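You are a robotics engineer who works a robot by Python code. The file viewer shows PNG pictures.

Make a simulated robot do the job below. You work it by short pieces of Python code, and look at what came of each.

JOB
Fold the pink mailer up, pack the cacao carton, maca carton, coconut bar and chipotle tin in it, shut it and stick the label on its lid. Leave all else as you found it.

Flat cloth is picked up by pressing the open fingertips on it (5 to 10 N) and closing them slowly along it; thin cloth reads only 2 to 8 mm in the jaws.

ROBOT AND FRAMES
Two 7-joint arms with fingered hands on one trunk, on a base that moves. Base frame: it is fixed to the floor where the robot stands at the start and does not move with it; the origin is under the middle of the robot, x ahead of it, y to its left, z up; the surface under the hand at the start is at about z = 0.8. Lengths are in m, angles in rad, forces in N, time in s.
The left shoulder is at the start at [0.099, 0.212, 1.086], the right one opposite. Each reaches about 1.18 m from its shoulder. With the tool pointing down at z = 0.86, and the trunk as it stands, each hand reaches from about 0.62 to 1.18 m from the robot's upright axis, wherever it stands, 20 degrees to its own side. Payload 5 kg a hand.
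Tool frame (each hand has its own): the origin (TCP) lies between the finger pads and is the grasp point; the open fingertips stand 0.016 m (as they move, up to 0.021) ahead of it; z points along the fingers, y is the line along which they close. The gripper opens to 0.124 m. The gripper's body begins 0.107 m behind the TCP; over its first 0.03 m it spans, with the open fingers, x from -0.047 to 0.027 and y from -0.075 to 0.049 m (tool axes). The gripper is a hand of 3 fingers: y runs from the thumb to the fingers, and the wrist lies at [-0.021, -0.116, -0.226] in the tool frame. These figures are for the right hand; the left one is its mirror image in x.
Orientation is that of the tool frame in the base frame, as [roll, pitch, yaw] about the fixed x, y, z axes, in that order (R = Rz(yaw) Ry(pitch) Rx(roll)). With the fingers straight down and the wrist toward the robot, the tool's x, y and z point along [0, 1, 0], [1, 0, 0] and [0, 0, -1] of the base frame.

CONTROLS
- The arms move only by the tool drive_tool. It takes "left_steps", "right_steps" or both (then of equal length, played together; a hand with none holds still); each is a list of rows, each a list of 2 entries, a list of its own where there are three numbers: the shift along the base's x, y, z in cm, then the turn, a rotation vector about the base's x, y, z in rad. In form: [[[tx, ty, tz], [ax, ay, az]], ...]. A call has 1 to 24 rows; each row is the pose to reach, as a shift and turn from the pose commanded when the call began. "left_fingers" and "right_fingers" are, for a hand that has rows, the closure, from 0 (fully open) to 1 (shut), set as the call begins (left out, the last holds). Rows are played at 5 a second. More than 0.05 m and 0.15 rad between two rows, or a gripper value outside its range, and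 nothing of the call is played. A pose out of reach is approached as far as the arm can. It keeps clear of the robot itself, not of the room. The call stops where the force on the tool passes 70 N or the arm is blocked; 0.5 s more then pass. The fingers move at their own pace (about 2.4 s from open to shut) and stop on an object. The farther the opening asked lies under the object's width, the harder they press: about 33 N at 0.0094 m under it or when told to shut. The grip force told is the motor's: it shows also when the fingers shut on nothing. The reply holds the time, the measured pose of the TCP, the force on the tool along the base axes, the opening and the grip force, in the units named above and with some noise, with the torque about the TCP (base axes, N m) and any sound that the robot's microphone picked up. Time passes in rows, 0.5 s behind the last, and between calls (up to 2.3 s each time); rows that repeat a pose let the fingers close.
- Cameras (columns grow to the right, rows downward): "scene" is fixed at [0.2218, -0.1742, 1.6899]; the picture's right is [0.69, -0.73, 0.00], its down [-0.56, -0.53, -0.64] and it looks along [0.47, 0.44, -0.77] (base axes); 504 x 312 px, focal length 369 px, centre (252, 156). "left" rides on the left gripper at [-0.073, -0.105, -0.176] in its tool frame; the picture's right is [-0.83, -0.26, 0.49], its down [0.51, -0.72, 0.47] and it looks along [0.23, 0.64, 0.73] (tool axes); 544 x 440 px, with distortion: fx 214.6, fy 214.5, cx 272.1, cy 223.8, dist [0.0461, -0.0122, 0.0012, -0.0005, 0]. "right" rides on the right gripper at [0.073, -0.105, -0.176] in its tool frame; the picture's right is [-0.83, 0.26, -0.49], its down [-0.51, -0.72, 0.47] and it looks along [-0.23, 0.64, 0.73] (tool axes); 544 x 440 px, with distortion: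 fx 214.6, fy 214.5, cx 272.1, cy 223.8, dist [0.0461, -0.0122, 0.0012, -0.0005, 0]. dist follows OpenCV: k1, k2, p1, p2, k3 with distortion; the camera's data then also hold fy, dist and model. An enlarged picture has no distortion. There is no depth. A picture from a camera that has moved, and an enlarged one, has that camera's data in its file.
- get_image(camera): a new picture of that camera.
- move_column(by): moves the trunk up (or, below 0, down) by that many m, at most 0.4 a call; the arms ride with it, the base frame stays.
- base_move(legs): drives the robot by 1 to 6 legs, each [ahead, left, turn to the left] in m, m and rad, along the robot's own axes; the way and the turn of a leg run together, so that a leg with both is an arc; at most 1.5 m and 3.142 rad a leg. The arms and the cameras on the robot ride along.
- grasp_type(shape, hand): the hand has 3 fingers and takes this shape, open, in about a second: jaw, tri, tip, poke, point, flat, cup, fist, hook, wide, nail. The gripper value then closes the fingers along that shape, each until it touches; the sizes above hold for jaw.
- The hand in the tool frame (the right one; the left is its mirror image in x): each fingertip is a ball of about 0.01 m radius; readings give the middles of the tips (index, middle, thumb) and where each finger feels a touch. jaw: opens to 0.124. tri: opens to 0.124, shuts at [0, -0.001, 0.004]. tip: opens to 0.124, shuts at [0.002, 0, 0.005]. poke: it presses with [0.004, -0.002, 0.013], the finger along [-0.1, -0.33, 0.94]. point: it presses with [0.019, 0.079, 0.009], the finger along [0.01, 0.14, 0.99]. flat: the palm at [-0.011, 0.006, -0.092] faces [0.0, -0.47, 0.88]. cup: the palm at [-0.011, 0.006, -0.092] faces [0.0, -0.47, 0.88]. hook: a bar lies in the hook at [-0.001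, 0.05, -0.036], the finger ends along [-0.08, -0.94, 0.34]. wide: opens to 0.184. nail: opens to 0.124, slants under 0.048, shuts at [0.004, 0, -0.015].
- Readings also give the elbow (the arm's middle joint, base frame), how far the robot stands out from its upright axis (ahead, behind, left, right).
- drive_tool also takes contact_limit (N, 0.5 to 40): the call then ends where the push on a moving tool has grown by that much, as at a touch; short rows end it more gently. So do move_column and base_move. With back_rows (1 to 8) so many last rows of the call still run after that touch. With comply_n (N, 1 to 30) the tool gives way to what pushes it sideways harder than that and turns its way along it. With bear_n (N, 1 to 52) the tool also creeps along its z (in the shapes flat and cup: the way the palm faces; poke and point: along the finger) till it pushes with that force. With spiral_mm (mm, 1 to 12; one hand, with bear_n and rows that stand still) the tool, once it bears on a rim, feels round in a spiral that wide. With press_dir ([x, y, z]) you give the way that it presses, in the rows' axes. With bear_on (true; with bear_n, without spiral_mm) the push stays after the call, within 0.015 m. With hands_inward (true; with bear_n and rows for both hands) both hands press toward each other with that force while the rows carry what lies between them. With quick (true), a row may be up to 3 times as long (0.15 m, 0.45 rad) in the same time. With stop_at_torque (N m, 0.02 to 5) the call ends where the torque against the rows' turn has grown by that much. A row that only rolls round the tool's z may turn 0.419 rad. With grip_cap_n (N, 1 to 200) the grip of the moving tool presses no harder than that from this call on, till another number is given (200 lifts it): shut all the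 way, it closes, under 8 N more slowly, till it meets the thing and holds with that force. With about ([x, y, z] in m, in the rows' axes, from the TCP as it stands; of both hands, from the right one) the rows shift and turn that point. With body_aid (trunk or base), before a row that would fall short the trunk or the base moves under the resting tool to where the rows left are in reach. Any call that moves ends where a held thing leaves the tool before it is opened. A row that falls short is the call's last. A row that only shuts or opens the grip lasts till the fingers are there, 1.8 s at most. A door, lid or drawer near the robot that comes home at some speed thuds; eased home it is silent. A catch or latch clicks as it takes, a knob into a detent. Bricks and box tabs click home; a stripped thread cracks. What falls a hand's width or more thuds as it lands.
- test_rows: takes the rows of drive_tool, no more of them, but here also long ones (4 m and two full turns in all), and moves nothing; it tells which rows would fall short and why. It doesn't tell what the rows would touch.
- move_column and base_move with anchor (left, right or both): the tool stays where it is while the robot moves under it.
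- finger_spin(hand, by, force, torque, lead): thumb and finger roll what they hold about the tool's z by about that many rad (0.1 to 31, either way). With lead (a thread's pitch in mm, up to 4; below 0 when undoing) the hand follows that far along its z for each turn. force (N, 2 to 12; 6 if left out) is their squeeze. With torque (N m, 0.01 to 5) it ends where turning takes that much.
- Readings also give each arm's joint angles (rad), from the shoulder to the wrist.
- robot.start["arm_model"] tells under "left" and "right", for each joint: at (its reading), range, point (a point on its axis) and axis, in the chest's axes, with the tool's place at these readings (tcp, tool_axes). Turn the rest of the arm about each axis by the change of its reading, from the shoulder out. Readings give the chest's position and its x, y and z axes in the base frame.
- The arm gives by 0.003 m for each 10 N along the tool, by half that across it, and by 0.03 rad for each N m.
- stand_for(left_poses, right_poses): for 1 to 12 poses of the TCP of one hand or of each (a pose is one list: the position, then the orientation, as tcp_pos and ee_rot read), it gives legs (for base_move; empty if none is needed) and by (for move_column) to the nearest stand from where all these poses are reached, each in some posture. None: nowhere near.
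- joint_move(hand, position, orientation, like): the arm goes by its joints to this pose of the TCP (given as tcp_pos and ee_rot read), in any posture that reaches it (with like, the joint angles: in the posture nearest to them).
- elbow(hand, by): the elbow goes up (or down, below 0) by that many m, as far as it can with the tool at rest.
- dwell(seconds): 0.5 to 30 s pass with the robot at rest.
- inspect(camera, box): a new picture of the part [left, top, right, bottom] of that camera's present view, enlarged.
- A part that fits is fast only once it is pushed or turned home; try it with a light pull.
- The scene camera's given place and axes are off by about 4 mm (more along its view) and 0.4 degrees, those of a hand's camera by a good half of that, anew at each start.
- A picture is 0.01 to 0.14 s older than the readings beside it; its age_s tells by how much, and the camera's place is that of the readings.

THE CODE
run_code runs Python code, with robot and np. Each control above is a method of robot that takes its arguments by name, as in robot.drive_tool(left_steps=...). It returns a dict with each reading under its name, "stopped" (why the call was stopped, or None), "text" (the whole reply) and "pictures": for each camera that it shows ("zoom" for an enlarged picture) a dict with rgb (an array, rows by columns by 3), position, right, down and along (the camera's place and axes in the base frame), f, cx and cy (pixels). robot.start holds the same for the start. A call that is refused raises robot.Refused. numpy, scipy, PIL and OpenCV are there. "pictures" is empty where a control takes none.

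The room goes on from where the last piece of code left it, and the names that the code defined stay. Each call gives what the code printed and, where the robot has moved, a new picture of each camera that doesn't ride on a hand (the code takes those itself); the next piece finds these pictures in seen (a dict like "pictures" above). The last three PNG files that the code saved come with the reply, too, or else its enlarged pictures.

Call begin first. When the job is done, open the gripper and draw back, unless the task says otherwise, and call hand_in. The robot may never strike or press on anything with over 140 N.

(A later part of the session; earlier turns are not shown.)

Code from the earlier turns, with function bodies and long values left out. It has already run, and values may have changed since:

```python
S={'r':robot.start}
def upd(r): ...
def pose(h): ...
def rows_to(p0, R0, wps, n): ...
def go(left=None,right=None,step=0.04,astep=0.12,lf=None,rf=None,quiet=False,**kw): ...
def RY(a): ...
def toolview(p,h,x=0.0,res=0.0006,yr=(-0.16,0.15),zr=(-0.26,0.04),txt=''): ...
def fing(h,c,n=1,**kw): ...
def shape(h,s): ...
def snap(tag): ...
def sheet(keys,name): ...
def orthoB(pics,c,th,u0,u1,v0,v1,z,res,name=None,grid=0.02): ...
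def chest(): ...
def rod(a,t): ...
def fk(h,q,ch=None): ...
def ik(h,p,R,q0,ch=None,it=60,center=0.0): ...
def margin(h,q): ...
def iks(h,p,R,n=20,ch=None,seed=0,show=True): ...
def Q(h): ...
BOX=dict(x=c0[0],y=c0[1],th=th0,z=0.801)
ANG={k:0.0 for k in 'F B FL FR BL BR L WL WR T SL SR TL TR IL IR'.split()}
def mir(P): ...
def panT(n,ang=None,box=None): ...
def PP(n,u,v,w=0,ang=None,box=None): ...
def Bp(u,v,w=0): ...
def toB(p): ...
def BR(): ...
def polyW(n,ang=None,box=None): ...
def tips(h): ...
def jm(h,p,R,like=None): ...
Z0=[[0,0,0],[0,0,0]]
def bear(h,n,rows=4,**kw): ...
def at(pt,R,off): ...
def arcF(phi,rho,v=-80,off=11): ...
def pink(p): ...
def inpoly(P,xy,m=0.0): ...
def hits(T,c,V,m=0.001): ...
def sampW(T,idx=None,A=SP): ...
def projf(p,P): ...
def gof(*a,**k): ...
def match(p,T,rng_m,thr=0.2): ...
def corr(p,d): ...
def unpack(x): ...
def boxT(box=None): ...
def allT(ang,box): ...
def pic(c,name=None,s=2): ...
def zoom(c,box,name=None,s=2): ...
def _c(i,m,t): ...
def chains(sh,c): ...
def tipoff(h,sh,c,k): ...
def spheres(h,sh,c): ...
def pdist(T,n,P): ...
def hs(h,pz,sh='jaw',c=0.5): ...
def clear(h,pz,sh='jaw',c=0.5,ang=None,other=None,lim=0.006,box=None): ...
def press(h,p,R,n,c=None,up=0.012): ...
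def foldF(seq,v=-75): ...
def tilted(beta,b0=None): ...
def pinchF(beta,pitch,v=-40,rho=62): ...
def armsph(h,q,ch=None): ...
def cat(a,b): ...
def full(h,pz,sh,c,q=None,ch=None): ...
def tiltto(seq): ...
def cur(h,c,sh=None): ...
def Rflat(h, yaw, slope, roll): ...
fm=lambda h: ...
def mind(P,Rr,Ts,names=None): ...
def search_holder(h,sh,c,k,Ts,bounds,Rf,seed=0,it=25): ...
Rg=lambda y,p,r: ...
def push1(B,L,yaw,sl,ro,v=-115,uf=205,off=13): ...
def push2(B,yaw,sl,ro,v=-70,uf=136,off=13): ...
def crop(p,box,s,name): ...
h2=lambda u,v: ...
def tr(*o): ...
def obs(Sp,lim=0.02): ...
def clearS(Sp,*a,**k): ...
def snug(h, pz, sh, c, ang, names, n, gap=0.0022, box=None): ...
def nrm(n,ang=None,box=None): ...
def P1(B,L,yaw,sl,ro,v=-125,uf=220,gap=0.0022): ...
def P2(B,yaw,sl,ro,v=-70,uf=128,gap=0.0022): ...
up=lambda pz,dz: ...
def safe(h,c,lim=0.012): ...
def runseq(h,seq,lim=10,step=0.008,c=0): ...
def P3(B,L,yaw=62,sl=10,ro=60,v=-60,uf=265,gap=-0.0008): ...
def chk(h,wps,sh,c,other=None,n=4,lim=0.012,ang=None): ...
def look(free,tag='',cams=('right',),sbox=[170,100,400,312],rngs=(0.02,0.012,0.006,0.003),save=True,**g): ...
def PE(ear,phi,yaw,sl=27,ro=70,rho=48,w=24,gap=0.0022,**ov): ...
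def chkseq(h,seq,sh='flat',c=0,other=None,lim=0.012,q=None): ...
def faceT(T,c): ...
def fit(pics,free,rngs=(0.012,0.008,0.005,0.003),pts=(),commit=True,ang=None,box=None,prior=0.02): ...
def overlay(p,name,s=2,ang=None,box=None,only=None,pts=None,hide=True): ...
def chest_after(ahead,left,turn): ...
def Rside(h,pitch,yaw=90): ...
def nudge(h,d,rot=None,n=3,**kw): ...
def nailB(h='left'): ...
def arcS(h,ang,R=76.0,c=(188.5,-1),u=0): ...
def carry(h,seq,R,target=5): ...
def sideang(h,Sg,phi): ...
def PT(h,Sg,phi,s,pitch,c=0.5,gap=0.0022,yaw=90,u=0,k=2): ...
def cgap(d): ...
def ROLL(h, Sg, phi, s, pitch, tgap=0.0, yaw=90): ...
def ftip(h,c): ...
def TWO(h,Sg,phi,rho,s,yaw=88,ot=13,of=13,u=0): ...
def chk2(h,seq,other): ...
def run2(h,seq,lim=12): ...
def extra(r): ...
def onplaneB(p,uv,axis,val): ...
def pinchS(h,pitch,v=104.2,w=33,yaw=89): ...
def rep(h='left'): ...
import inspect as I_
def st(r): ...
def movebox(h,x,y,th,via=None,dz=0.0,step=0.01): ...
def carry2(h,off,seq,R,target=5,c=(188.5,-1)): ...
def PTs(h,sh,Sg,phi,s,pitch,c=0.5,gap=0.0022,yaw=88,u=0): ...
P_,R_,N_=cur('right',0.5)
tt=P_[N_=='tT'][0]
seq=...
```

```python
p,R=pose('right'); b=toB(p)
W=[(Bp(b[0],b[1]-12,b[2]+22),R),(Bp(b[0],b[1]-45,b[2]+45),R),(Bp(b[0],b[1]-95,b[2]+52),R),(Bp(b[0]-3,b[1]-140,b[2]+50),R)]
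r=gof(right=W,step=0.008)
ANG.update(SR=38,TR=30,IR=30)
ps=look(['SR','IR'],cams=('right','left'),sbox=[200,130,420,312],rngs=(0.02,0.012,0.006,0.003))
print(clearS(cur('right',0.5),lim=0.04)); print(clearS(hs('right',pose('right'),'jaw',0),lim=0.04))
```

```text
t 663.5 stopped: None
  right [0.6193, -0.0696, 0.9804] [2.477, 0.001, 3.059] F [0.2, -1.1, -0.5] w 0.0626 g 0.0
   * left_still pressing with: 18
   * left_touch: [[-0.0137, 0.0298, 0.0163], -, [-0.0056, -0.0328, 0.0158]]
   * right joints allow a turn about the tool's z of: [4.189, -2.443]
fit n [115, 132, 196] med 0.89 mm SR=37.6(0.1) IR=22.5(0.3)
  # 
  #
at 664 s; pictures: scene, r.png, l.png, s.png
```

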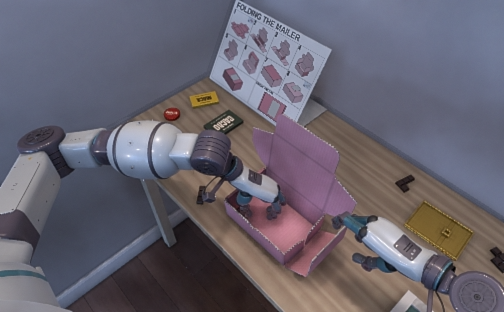

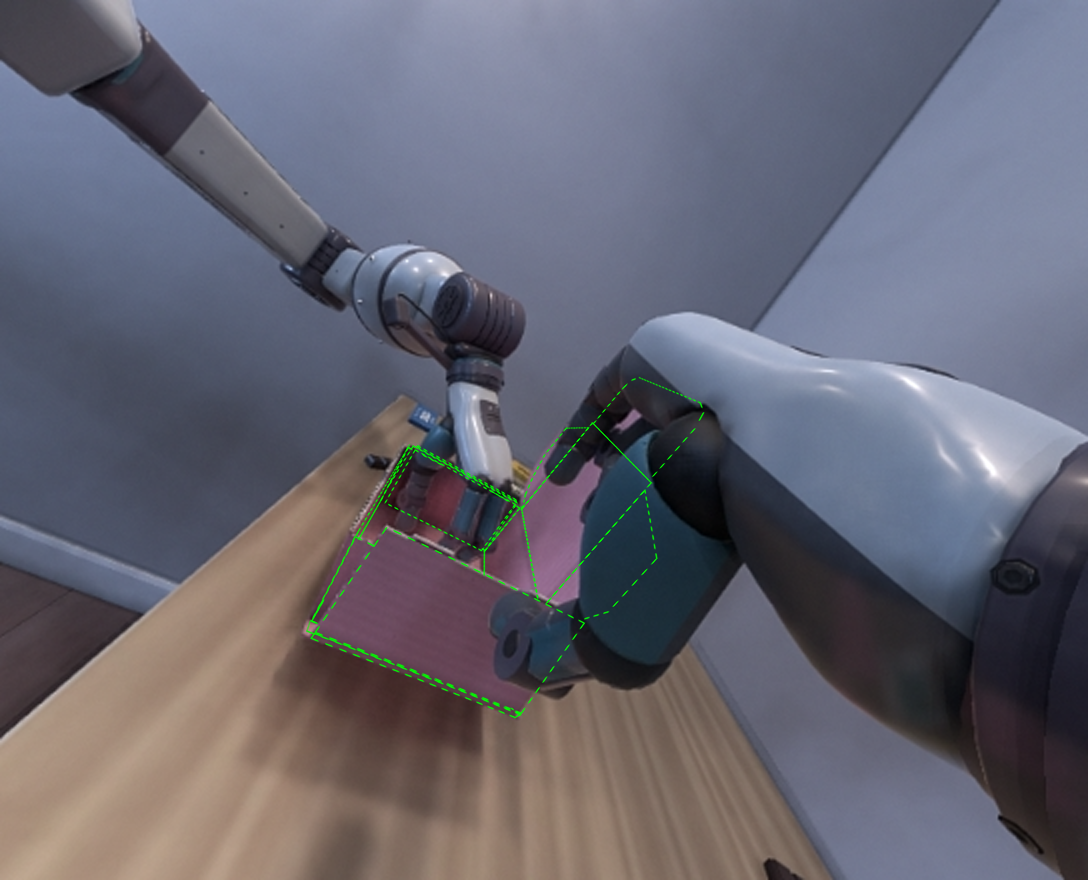

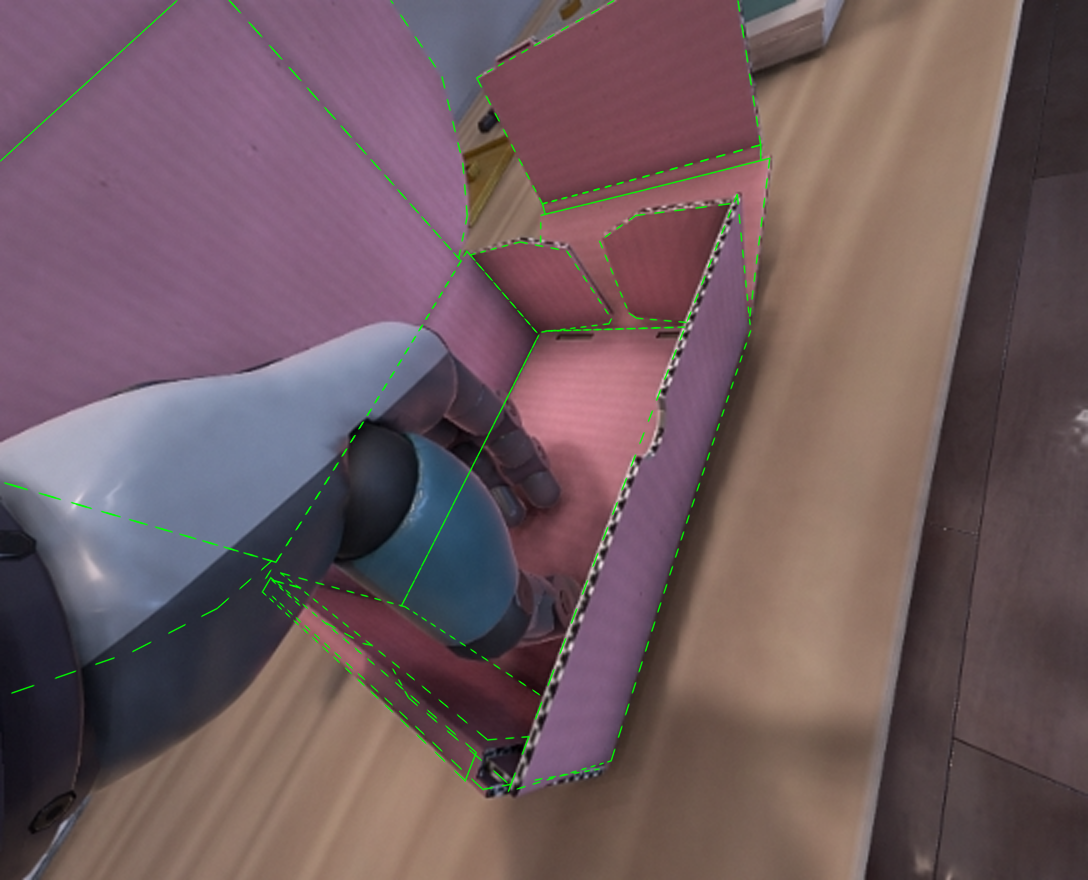

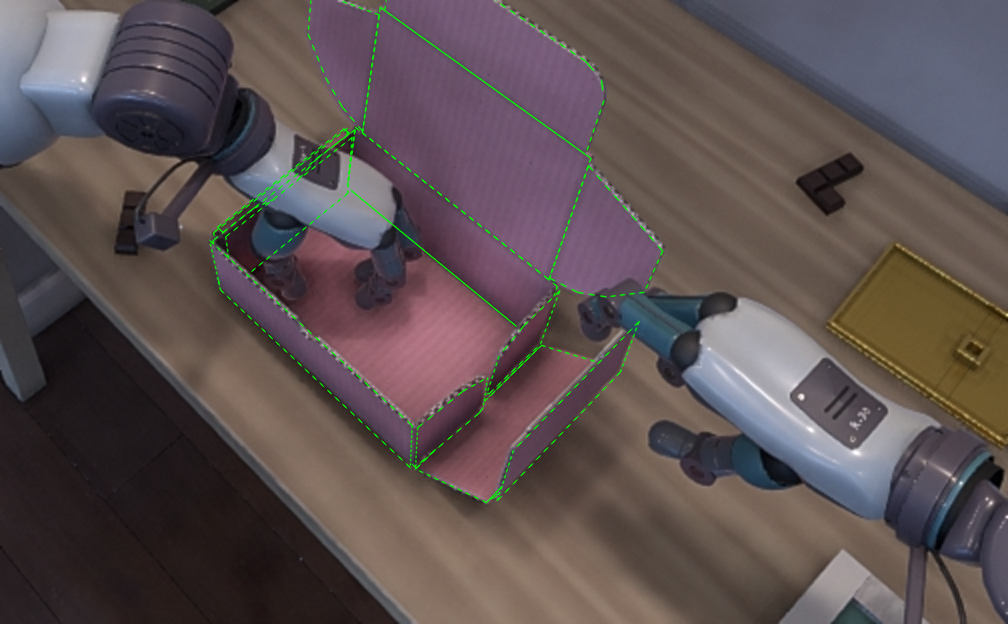

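```python
shape('right','jaw')
S2=[TWO('right',*x) for x in ((62,100,56,50,84),(72,104,56,50,85),(82,108,55,50,86),(89,114,54,50,87),(90,128,52,50),(90,142,48,50),(90,155,42,52),(90,168,34,53))]
oth=cur('left',0.7)
chk2('right',S2,oth)
c0=S2[0][2]; pt0=S2[0][3]
pre=[PT('right',Sg,ph,s,pt,c=c0,yaw=84,k=0,gap=g) for Sg,ph,s,pt,g in [(38,53,58,pt0,0.025),(38,53,58,pt0,0.002),(44,65,56,pt0,0.002),(50,77,54,pt0,0.002),(56,89,52,pt0,0.002)]]
chkseq('right',pre,'jaw',c0,other=oth)
for pz,a in pre: print(np.round(toB(pz[0])))
```

```text
62 100.0 c 0.55 pitch 52 [  -2. -125.   76.] SR:tT 2 | IR:iT 2 | table:fa -1 | hands iT-palm 80  # tray:fa -2 m0.62
72 104.0 c 0.56 pitch 40 [  -2. -110.   76.] SR:tT 2 | IR:mT 2 | hands iT-i0 62  #  m0.72
82 108.0 c 0.57 pitch 28 [ -2. -97.  73.] SR:tT 2 | IR:mT 2 | hands m1-palm 44  #  m0.72
89 114.0 c 0.58 pitch 17 [ -2. -88.  68.] FR:tT 1 | SR:tT 2 | IR:mT 2 | hands m0-palm 26  #  m0.74
90 128.0 c 0.62 pitch 8 [ -2. -88.  60.] FR:tT 0 | SR:tT 2 | IR:mT 2 | hands m0-i0 19  #  m0.76
90 142.0 c 0.67 pitch 2 [ -2. -90.  52.] FR:tT 0 | SR:tT 2 | IR:mT 2 | hands m0-i0 19  #  m0.76
90 155.0 c 0.73 pitch -4 [ -2. -93.  44.] FR:tT 0 | SR:tT 2 | IR:mT 2 | hands m0-i0 21  #  m0.71
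90 168.0 c 0.80 pitch -5 [ -2. -98.  36.] FR:tT 0 | SR:tT 2 | IR:mT 2 | hands m0-i0 28  #  m0.71
{'SR': 38, 'TR': 26.5, 'IR': 26.5} hands iT-palm 188  # label:fa 6 | pin:wr 6 m0.33
{'SR': 38, 'TR': 26.5, 'IR': 26.5} IR:iT 2 | hands iT-palm 165  # label:fa 15 | pin:wr 4 m0.36
{'SR': 44, 'TR': 32.5, 'IR': 32.5} IR:iT 2 | hands iT-palm 141  # pin:wr 13 m0.38
{'SR': 50, 'TR': 38.5, 'IR': 38.5} IR:iT 2 | hands iT-palm 117  #  m0.41
{'SR': 56, 'TR': 44.5, 'IR': 44.5} SR:tT 4 | TR:tT 5 | IR:iT 2 | hands iT-palm 96  # tray:fa 20 m0.43
[  -6. -234.   86.]
[  -6. -211.   86.]
[  -6. -186.   92.]
[  -6. -162.   91.]
[  -6. -141.   85.]
at 664 s; pictures: scene
```

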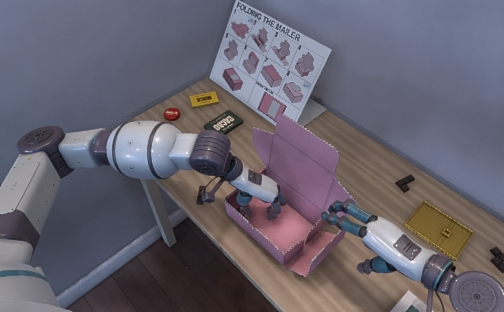

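```python
print(S['r']['right_elbow'],Q('right'))
pre=[PT('right',Sg,ph,s,pt,c=0.52,yaw=85,k=0,gap=g) for Sg,ph,s,pt,g in [(38,53,60,34,0.022),(38,53,60,34,0.002),(44,65,58,34,0.002),(50,77,56,34,0.002),(56,89,54,34,0.002),(63,99,52,35,0.002),(70,103,50,36,0.002)]]
chkseq('right',pre,'jaw',0.52,other=oth,lim=0.03)
for pz,a in pre: print(np.round(toB(pz[0])))
chk('right',[(Bp(-4,-245,130),pre[0][0][1]),pre[0][0]],'jaw',0.52,other=oth,n=3,lim=0.03)
```

```text
[0.2678, -0.5368, 0.9594] [ 1.751  0.84  -0.96   1.756  2.327 -0.988 -0.986]
{'SR': 38, 'TR': 26.5, 'IR': 26.5} IR:iT 22 | hands iT-palm 185  #  m0.59
{'SR': 38, 'TR': 26.5, 'IR': 26.5} IR:iT 2 | hands iT-palm 165  #  m0.62
{'SR': 44, 'TR': 32.5, 'IR': 32.5} IR:iT 2 | hands iT-palm 140  #  m0.65
{'SR': 50, 'TR': 38.5, 'IR': 38.5} IR:iT 2 | hands iT-palm 116  #  m0.68
{'SR': 56, 'TR': 44.5, 'IR': 44.5} SR:tT 18 | TR:tT 18 | IR:iT 2 | hands iT-palm 94  #  m0.70
{'SR': 63, 'TR': 49.5, 'IR': 49.5} FR:iT 28 | BR:mT 25 | SR:tT 9 | TR:tT 9 | IR:iT 2 | hands iT-palm 77  #  m0.70
{'SR': 70, 'TR': 51.5, 'IR': 51.5} FR:tT 26 | BR:mT 25 | SR:tT 9 | TR:tT 14 | IR:mT 2 | hands iT-palm 66  #  m0.70
[  -7. -239.   97.]
[  -7. -219.   96.]
[  -7. -194.  102.]
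[  -7. -170.  101.]
[  -7. -148.   95.]
[  -6. -129.   85.]
[  -6. -117.   78.]
[  -2. -218.  162.] hands iT-palm 176  #  m0.55
[  -3. -232.  146.] hands iT-palm 183  #  m0.56
[  -4. -245.  130.] hands iT-palm 193  #  m0.58
[  -5. -243.  119.] IR:iT 26 | hands iT-palm 190  #  m0.58
[  -6. -241.  108.] IR:iT 23 | hands iT-palm 187  #  m0.59
[  -7. -239.   97.] IR:iT 21 | hands iT-palm 185  #  m0.59
at 664 s; pictures: none, as the robot has not moved
```

```python
r=gof(right=[(Bp(-4,-245,130),pre[0][0][1]),pre[0][0]],rf=0.52,step=0.015,quiet=True)
print(r['right_elbow'],obs(cur('right',0.52)))
ok=runseq('right',pre[1:],lim=10,step=0.006,c=0.52)
S2=[TWO('right',*x) for x in ((76,106,57,50,85),(82,108,55,50,86),(89,114,54,50,87),(90,128,52,50),(90,142,48,50),(90,155,42,52),(90,168,34,53))]
if ok: ok=run2('right',S2[:3],lim=12)
pl=pic('left','b.png'); pr=pic('right','c.png'); pz=zoom('scene',[200,130,420,312],'a.png')
```

```text
[0.2296, -0.5577, 0.9498] 
{'SR': 38, 'TR': 26.5, 'IR': 26.5} None [0.2, -0.9, 0.4] [None, [-0.0148, 0.0591, 0.0022], None] other [0.4, 1.8, 18.1]  []
{'SR': 44, 'TR': 32.5, 'IR': 32.5} None [-0.1, -0.7, 0.2] [[0.0133, 0.0419, 0.0155], None, None] other [-0.1, -0.5, 18.2]  []
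{'SR': 50, 'TR': 38.5, 'IR': 38.5} None [-0.2, -1.4, 0.1] [[0.013, 0.0403, 0.0159], None, None] other [-0.8, 0.4, 17.2]  []
{'SR': 56, 'TR': 44.5, 'IR': 44.5} None [-0.5, -0.3, 1.1] [[0.0137, 0.0425, 0.0162], None, None] other [0.3, -0.2, 17.2]  []
{'SR': 63, 'TR': 49.5, 'IR': 49.5} None [0.4, -0.4, 1.2] [None, [-0.0106, 0.0374, 0.0163], None] other [-0.5, -0.1, 16.9]  []
{'SR': 70, 'TR': 51.5, 'IR': 51.5} None [0.6, -0.1, 1.7] [None, [-0.0168, 0.0382, 0.0163], None] other [0.8, 0.3, 17.4]  []
76 106.0 None [-0.3  0.2  2.4] w 0.0529 g 0.0 [None, [-0.0163, 0.0339, 0.0161], None] other [-0.9, -0.3, 18.0]  []
82 108.0 None [0.4 1.3 1.3] w 0.0529 g 0.1 [None, [-0.0215, 0.0348, 0.0171], None] other [1.1, 1.4, 17.5]  []
89 114.0 None [0.  1.3 1.6] w 0.052 g 0.2 [None, [-0.0211, 0.0331, 0.0161], None] other [0.1, -1.1, 18.2]  []
at 678 s; pictures: scene, b.png, c.png, a.png
```

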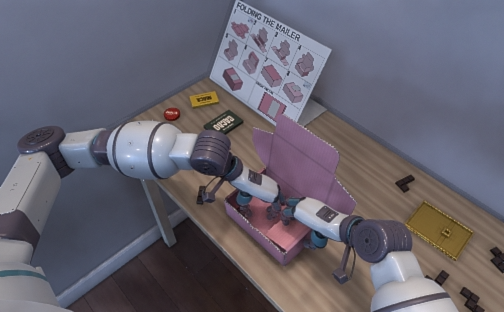

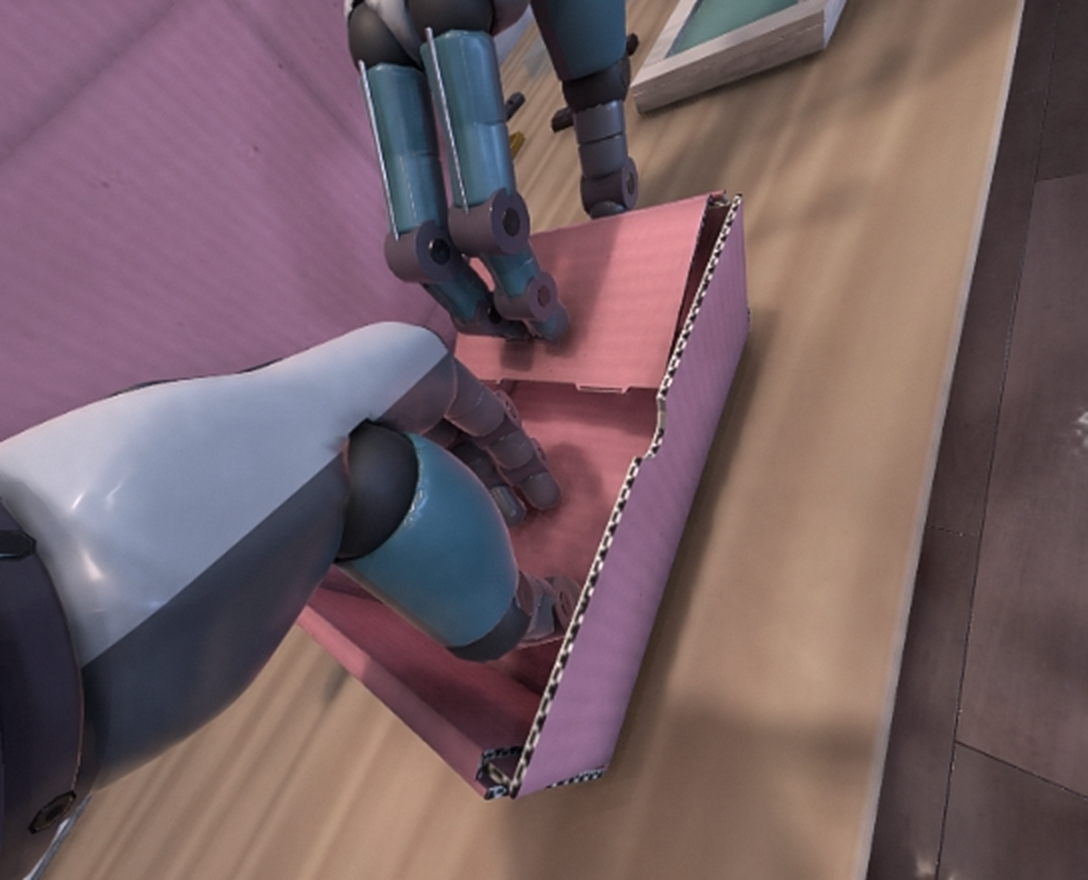

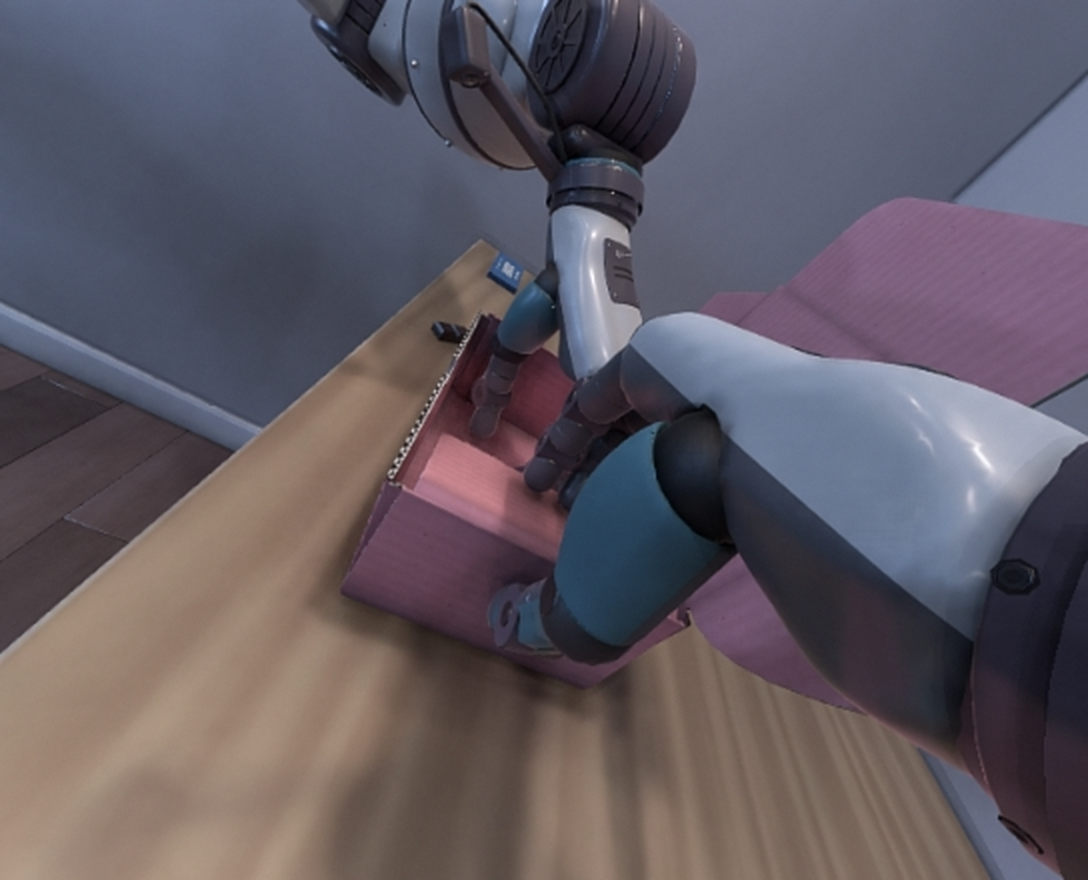

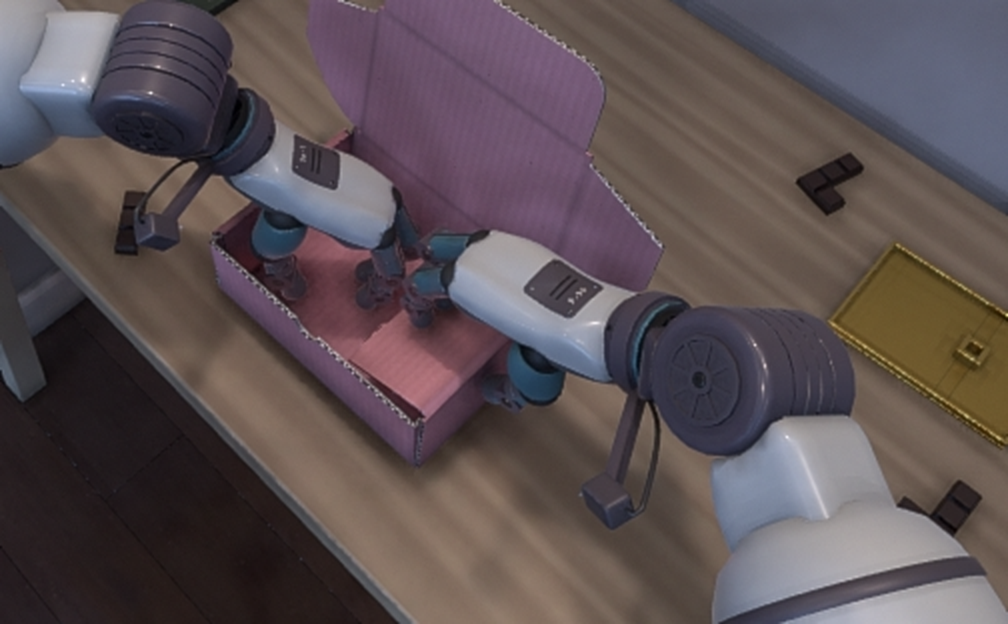

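```python
ok=run2('right',S2[3:],lim=12)
pl=zoom('left',[200,60,400,230],'b.png'); pr=zoom('right',[150,180,370,370],'c.png')
```

```text
90 128.0 None [-0.  -1.1  1.7] w 0.0437 g 2.8 [[0.0076, 0.022, 0.0107], [-0.0211, 0.0277, 0.0146], [0.0003, -0.0229, 0.004]] other [0.8, 0.8, 17.0]  []
90 142.0 None [ 0.3 -2.3  3.4] w 0.0378 g 2.0 [[0.0082, 0.0199, 0.0108], [-0.0209, 0.0253, 0.0152], [0.0013, -0.0208, 0.0038]] other [1.0, -0.1, 17.5]  []
90 155.0 None [-0.4 -4.2  4.3] w 0.0327 g 6.2 [[0.0073, 0.0142, 0.008], [-0.0167, 0.0174, 0.0112], [0.0004, -0.0169, 0.0018]] other [0.7, 1.7, 17.5]  []
90 168.0 None [ 0.2 -5.6  8.6] w 0.0283 g 11.9 [[0.0079, 0.0102, 0.0058], None, [0.0002, -0.013, 0.0013]] other [1.3, 0.2, 16.8]  []
at 682 s; pictures: scene, b.png, c.png
```

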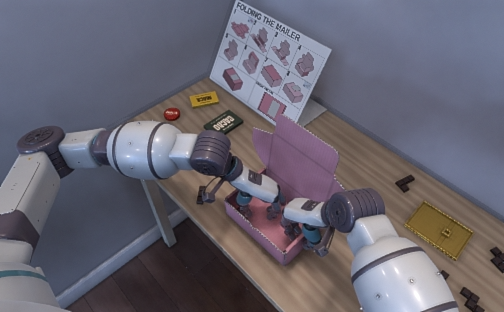

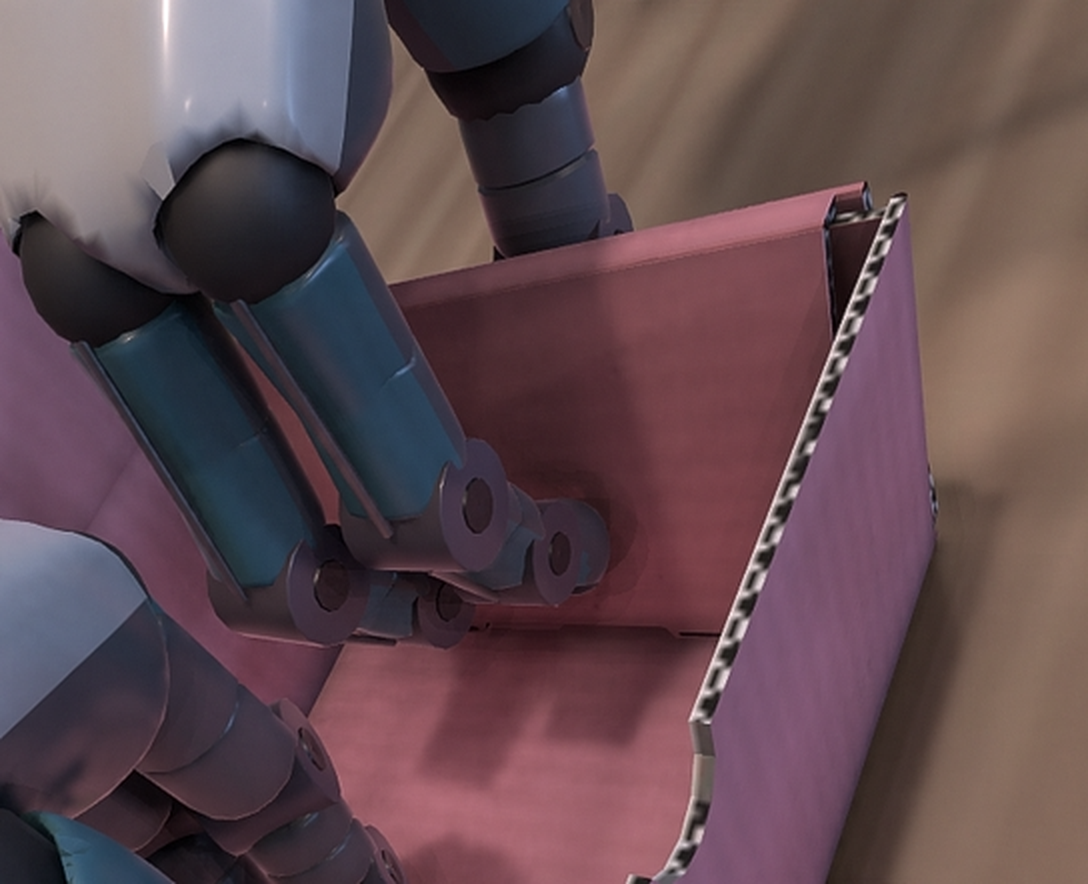

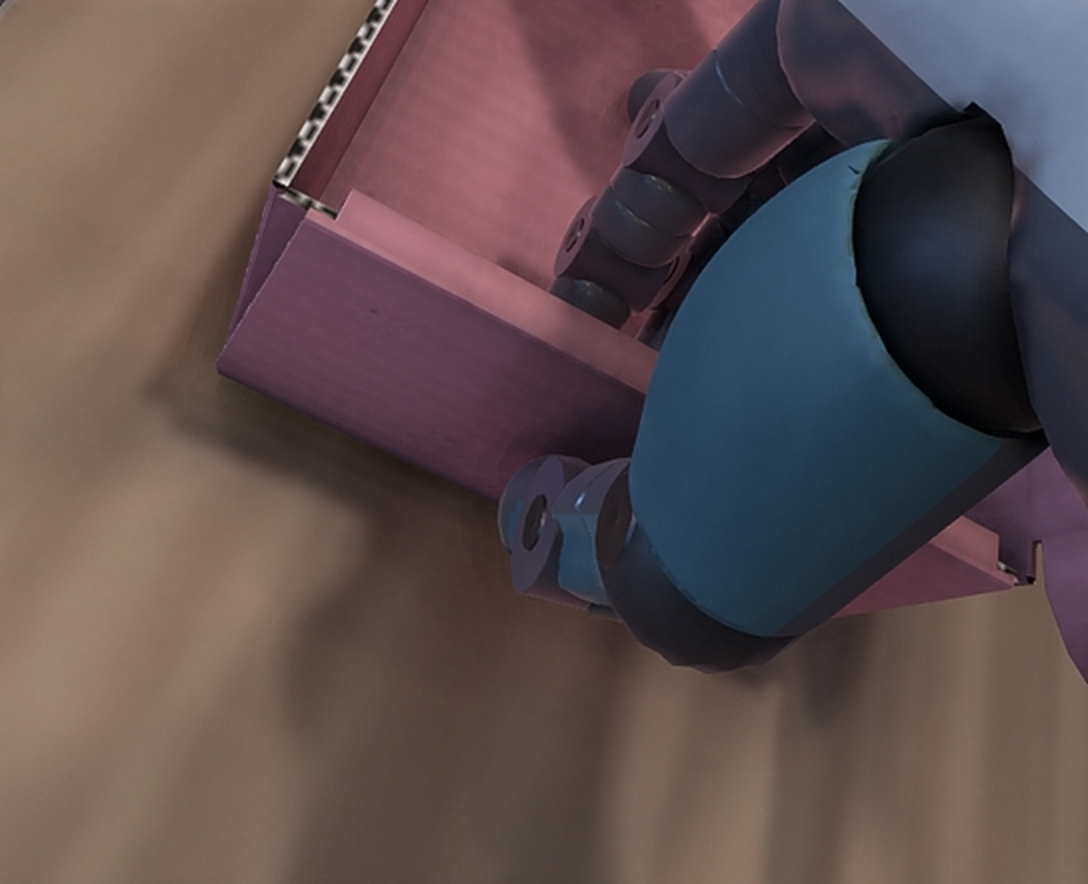

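```python
def st2(r,h='right'): print('t',r['time_s'],'w',r[h+'_grip_width'],'g',r[h+'_grasp_force'],'F',BR().inv().apply(r[h+'_wrist_force']).round(1),np.round(toB(pose(h)[0]),1),r['stopped'],extra(r))
for v,w,c,pt in [(-101,38,0.86,-4),(-104,39,0.93,-2),(-105,39,1.0,0)]:
    r=go(right=(Bp(-2,v,w),Rside('right',pt,88)),rf=c,step=0.001,quiet=True,grip_cap_n=25); st2(r)
    if extra(r): break
pl=zoom('left',[200,60,400,230],'b.png')
```

```text
t 683.3 w 0.0204 g 12.9 F [ 0.7 -5.5  6.1] [  -1.1 -101.1   38.3] None []
t 684.6 w 0.0129 g 17.8 F [ 1.8 -6.1  3.5] [  -2.2 -104.    36.2] None []
t 685.7 w 0.0104 g 25.2 F [ 2.6 -4.7  0.1] [  -1.2 -103.1   38. ] None []
at 686 s; pictures: scene, b.png
```

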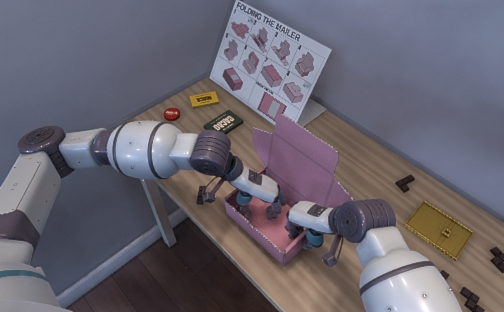

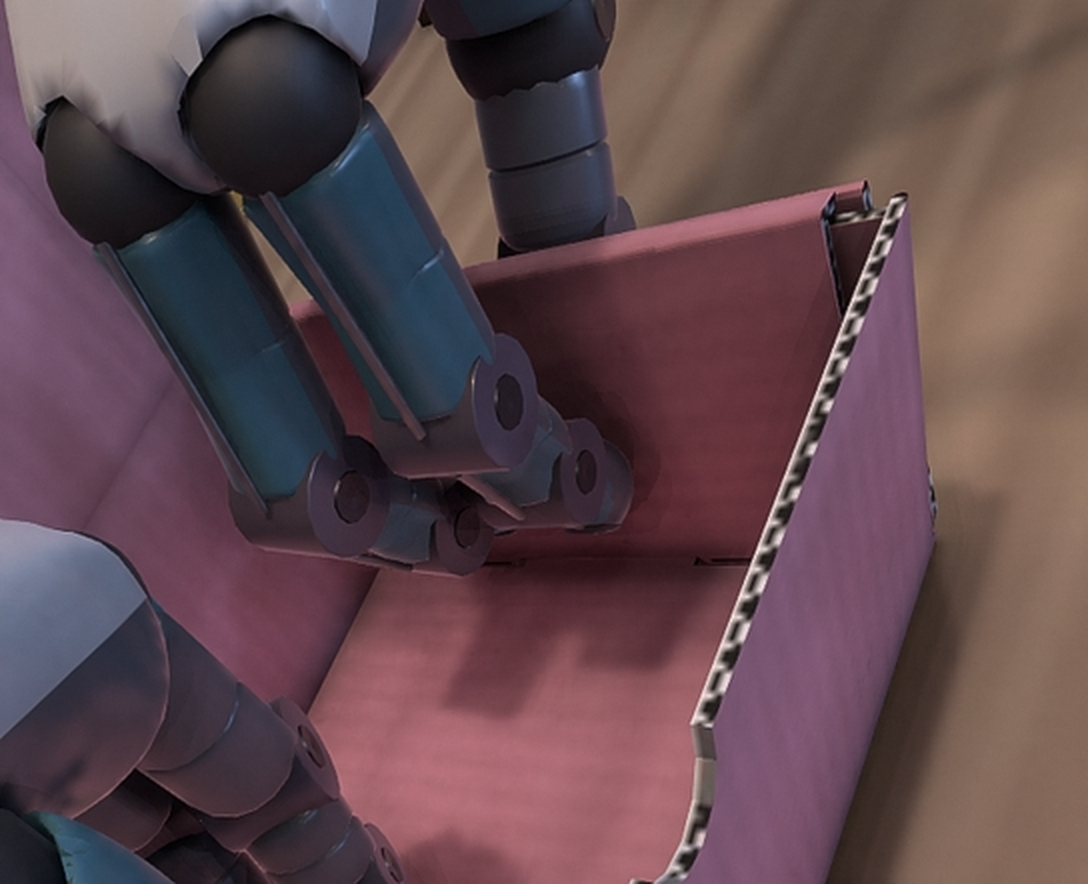

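```python
ANG.update(SR=90,TR=70,IR=110)
r=go(right=(Bp(-2,-106.5,39),Rside('right',0,88)),step=0.001,quiet=True); st2(r)
p,R=pose('left')
r=gof(left=(p+[0,0,0.012],R),step=0.003,quiet=True); st2(r); st2(r,'left')
oth=cur('right',0.92)
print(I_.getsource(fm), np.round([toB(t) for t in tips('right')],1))
P_,R_,N_=spheres('left','flat',0); mT=P_[N_=='mT'][0]; iT=P_[N_=='iT'][0]; print(mT,iT)
for yaw,sl,ro,u in [(-80,20,12,-38),(-70,20,12,-38),(-60,20,12,-38),(-70,25,20,-40),(-60,25,20,-40)]:
    Rf=Rflat('left',yaw,sl,ro); pz=at(Bp(u,-101,90),Rf,mT)
    q=Q('left')
    for w in rows_to(*pose('left'),[pz],[6]): q,e=ik('left',*w,q)
    Sp,q=full('left',pz,'flat',0,q); print(yaw,sl,ro,u,np.round(toB(pz[0]+Rf.apply(iT))),clearS(Sp,other=oth,lim=0.025),'m%.2f'%margin('left',q),np.round(fk('left',q)[2][3],3))
```

```text
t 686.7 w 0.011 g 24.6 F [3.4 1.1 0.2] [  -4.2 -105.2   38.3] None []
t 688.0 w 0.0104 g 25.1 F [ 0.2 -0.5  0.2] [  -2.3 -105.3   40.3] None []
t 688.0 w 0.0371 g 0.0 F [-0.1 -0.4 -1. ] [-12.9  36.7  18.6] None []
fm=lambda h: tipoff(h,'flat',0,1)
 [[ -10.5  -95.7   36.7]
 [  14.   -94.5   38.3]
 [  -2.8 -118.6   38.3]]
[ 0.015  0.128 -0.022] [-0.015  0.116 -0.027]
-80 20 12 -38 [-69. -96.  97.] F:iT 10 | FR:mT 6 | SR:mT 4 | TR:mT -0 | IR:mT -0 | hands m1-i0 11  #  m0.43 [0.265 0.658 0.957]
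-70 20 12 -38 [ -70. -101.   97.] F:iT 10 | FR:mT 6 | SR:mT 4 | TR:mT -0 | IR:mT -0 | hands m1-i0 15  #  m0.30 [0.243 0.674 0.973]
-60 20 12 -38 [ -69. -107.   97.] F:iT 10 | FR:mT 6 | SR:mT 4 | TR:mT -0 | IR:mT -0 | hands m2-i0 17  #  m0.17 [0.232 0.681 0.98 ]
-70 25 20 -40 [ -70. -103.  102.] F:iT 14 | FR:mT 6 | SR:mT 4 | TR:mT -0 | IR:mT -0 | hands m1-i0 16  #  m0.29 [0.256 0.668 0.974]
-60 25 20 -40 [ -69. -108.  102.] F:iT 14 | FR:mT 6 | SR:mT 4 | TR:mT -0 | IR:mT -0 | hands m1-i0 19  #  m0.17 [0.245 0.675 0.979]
at 688 s; pictures: scene
```

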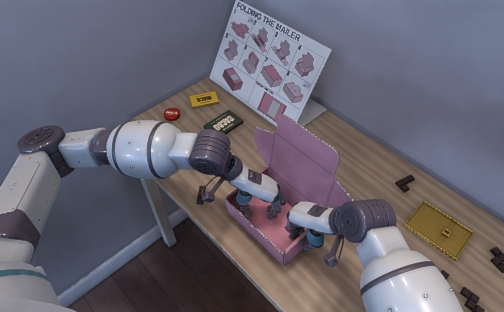

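```python
Rf=Rflat('left',-77,22,16); pzP=at(Bp(-40,-101,90),Rf,mT); print(toB(pzP[0]))
p,R=pose('left'); b=toB(p)
W1=[(Bp(b[0],b[1],110),R),(Bp(-60,70,140),R),(pzP[0]+BR().apply([-0.01,0.07,0.07]),Rf)]
chk('left',W1,'jaw',0.7,other=oth,n=3,lim=0.02)
for sh,c in (('jaw',0),('flat',0)): print(clearS(hs('left',W1[-1],sh,c),other=oth,lim=0.04))
```

```text
[-105.1409    0.7187   41.6956]
[-13.  37.  49.] hands i0-m0 44  #  m0.39
[-13.  37.  80.] hands i0-m0 43  #  m0.39
[-13.  37. 110.] hands i0-m0 44  #  m0.40
[-29.  48. 120.] hands i1-palm 60  #  m0.36
[-44.  59. 130.] hands i1-palm 73  #  m0.33
[-60.  70. 140.] hands i1-palm 89  #  m0.30
[-78.  70. 130.] hands m0-palm 93  #  m0.32
[-97.  70. 121.] hands m0-palm 96  #  m0.35
[-115.   70.  111.] hands m0-palm 104  #  m0.39
F:mT 32 | hands m2-palm 79  # 
hands mT-palm 34  #
at 688 s; pictures: none, as the robot has not moved
```

```python
r=gof(left=W1,step=0.02,astep=0.1,quiet=True); print(r['left_elbow'],obs(cur('left',0.7)))
shape('left','flat'); r=S['r']; print(r['left_fingertips'])
mT=np.array(r['left_fingertips'][1])
chk('left',[at(Bp(-42,-101,120),Rf,mT),at(Bp(-40,-101,98),Rf,mT)],'flat',0,other=oth,n=3,lim=0.02)
r=gof(left=[at(Bp(-42,-101,120),Rf,mT),at(Bp(-40,-101,102),Rf,mT)],step=0.012,quiet=True); print(r['left_elbow'],obs(cur('left',0)),r['left_wrist_force'],np.round([toB(t) for t in tips('left')],1))
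pr=zoom('right',[150,180,370,370],'c.png'); pl=pic('left','b.png')
```

```text
[0.2199, 0.6957, 1.0205] 
[[-0.0173, 0.1163, -0.0277], [0.0157, 0.1233, -0.0157], [-0.0557, 0.0674, -0.0581]]
[-112.   47.  102.] hands mT-palm 15  #  m0.38
[-108.   23.   90.] hands mT-palm 7  #  m0.37
[-105.   -2.   79.] hands m1-palm 7  #  m0.37
[-104.   -2.   72.] hands m1-palm 8  #  m0.37
[-104.   -2.   64.] hands m1-palm 9  #  m0.37
[-103.   -2.   57.] FR:mT 20 | SR:mT 17 | TR:mT 15 | IR:mT 15 | hands m1-palm 11  #  m0.38
[0.2694, 0.6593, 0.9648]  [1.1, 0.2, 0.1] [[ -68.8 -103.1  121.3]
 [ -37.3 -105.5  110.4]
 [-115.3  -60.9  142.4]]
at 695 s; pictures: scene, c.png, b.png
```

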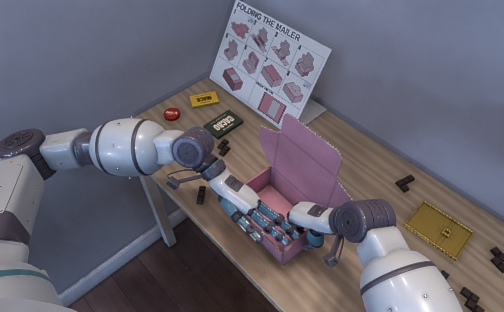

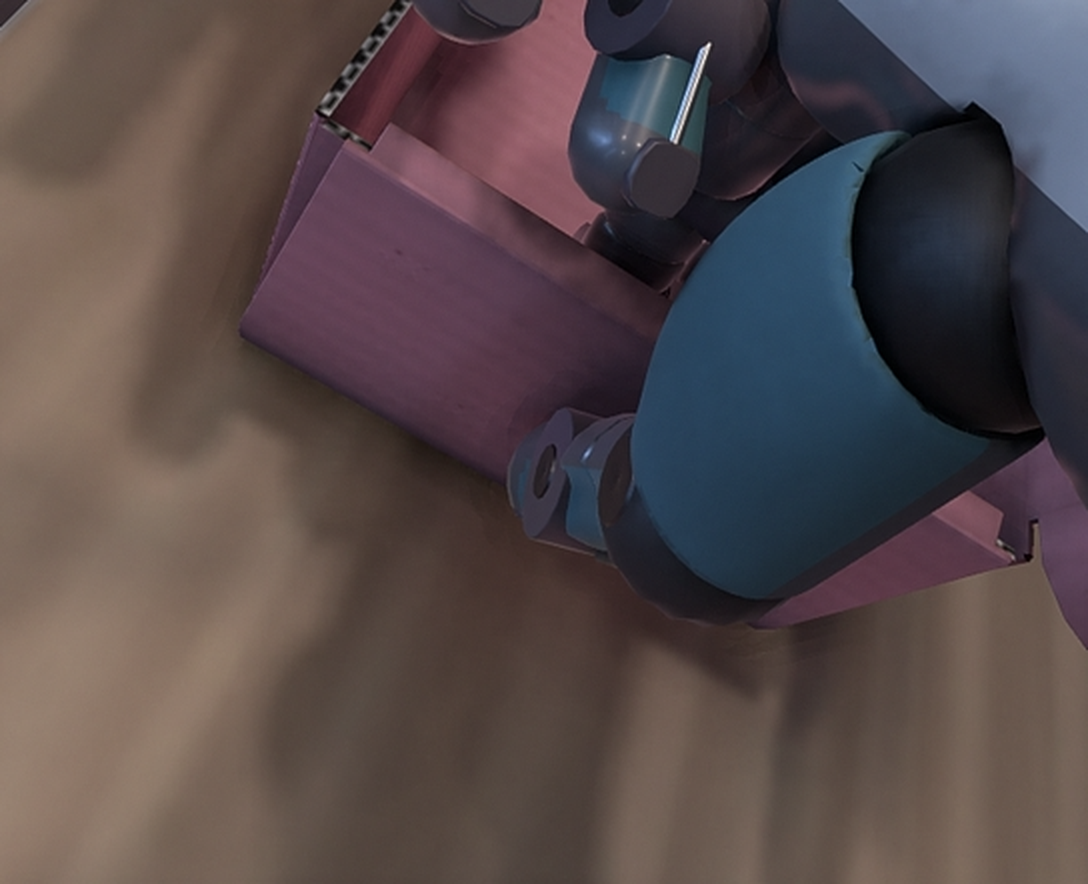

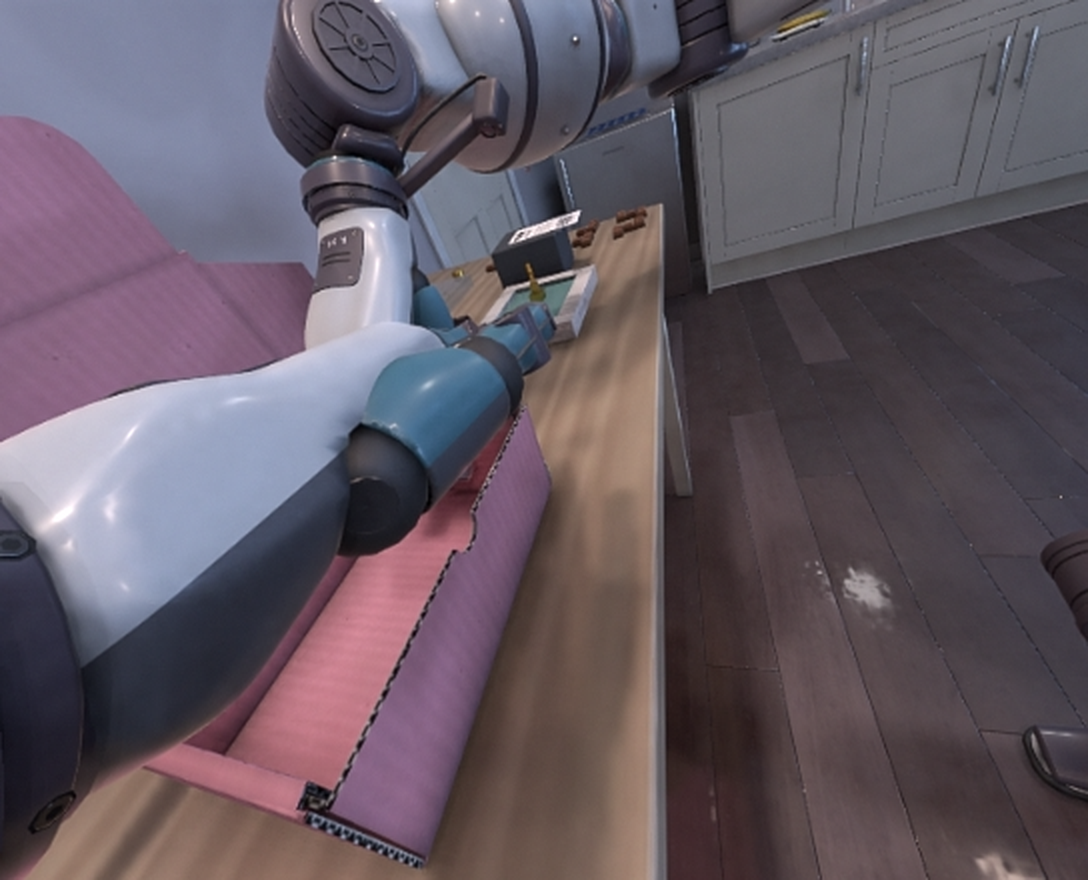

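```python
r=upd(robot.dwell(seconds=0.5)); mT=np.array(r['left_fingertips'][1]); print(mT)
r=upd(robot.drive_tool(right_steps=[Z0]*3,right_fingers=1.0,grip_cap_n=12)); st2(r)
r=go(left=at(Bp(-40,-103.5,100),Rf,mT),step=0.004,quiet=True)
for w in (92,88,84,80,76,72,68,64,60,56):
    r=go(left=at(Bp(-40,-103.5,w),Rf,mT),step=0.0015,quiet=True); F=BR().inv().apply(r['left_wrist_force'])
    print(w,F.round(1),np.round([toB(t) for t in tips('left')[:2]],1).tolist(),r['right_grip_width'],r['right_wrist_force'],r['stopped'],extra(r))
    if extra(r) or F[2]>30 or r['stopped']: break
pr=zoom('right',[150,180,370,370],'c.png')
```

```text
[ 0.015   0.1306 -0.0239]
t 696.9 w 0.0101 g 12.3 F [-0.2  0.5  0.1] [  -4.6 -105.6   39.7] None []
92 [ 0.  -0.1  0.9] [[-71.2, -102.2, 101.2], [-39.8, -104.6, 90.3]] 0.0097 [0.1, 1.6, -0.1] None []
88 [-0.3 -0.3  0.4] [[-71.8, -100.8, 99.9], [-40.4, -102.9, 89.0]] 0.0097 [0.7, 0.6, -0.9] None []
84 [ 0.4 -1.   2.9] [[-72.1, -100.3, 96.2], [-40.1, -104.1, 86.5]] 0.0096 [0.8, 0.5, 0.3] None []
80 [-1.1  0.6  6.2] [[-70.2, -102.0, 94.1], [-38.5, -105.6, 86.5]] 0.0096 [1.2, -0.2, 0.1] None []
76 [-1.7 -1.2 11.5] [[-72.2, -99.9, 92.1], [-39.6, -104.7, 85.7]] 0.0096 [1.7, 0.4, -0.2] None []
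72 [-0.6 -0.  19.8] [[-71.8, -100.2, 90.4], [-39.1, -105.1, 84.4]] 0.0094 [2.5, 0.0, 0.1] None ['heard: click, click, click, click, click, click']
at 705 s; pictures: scene, c.png
```

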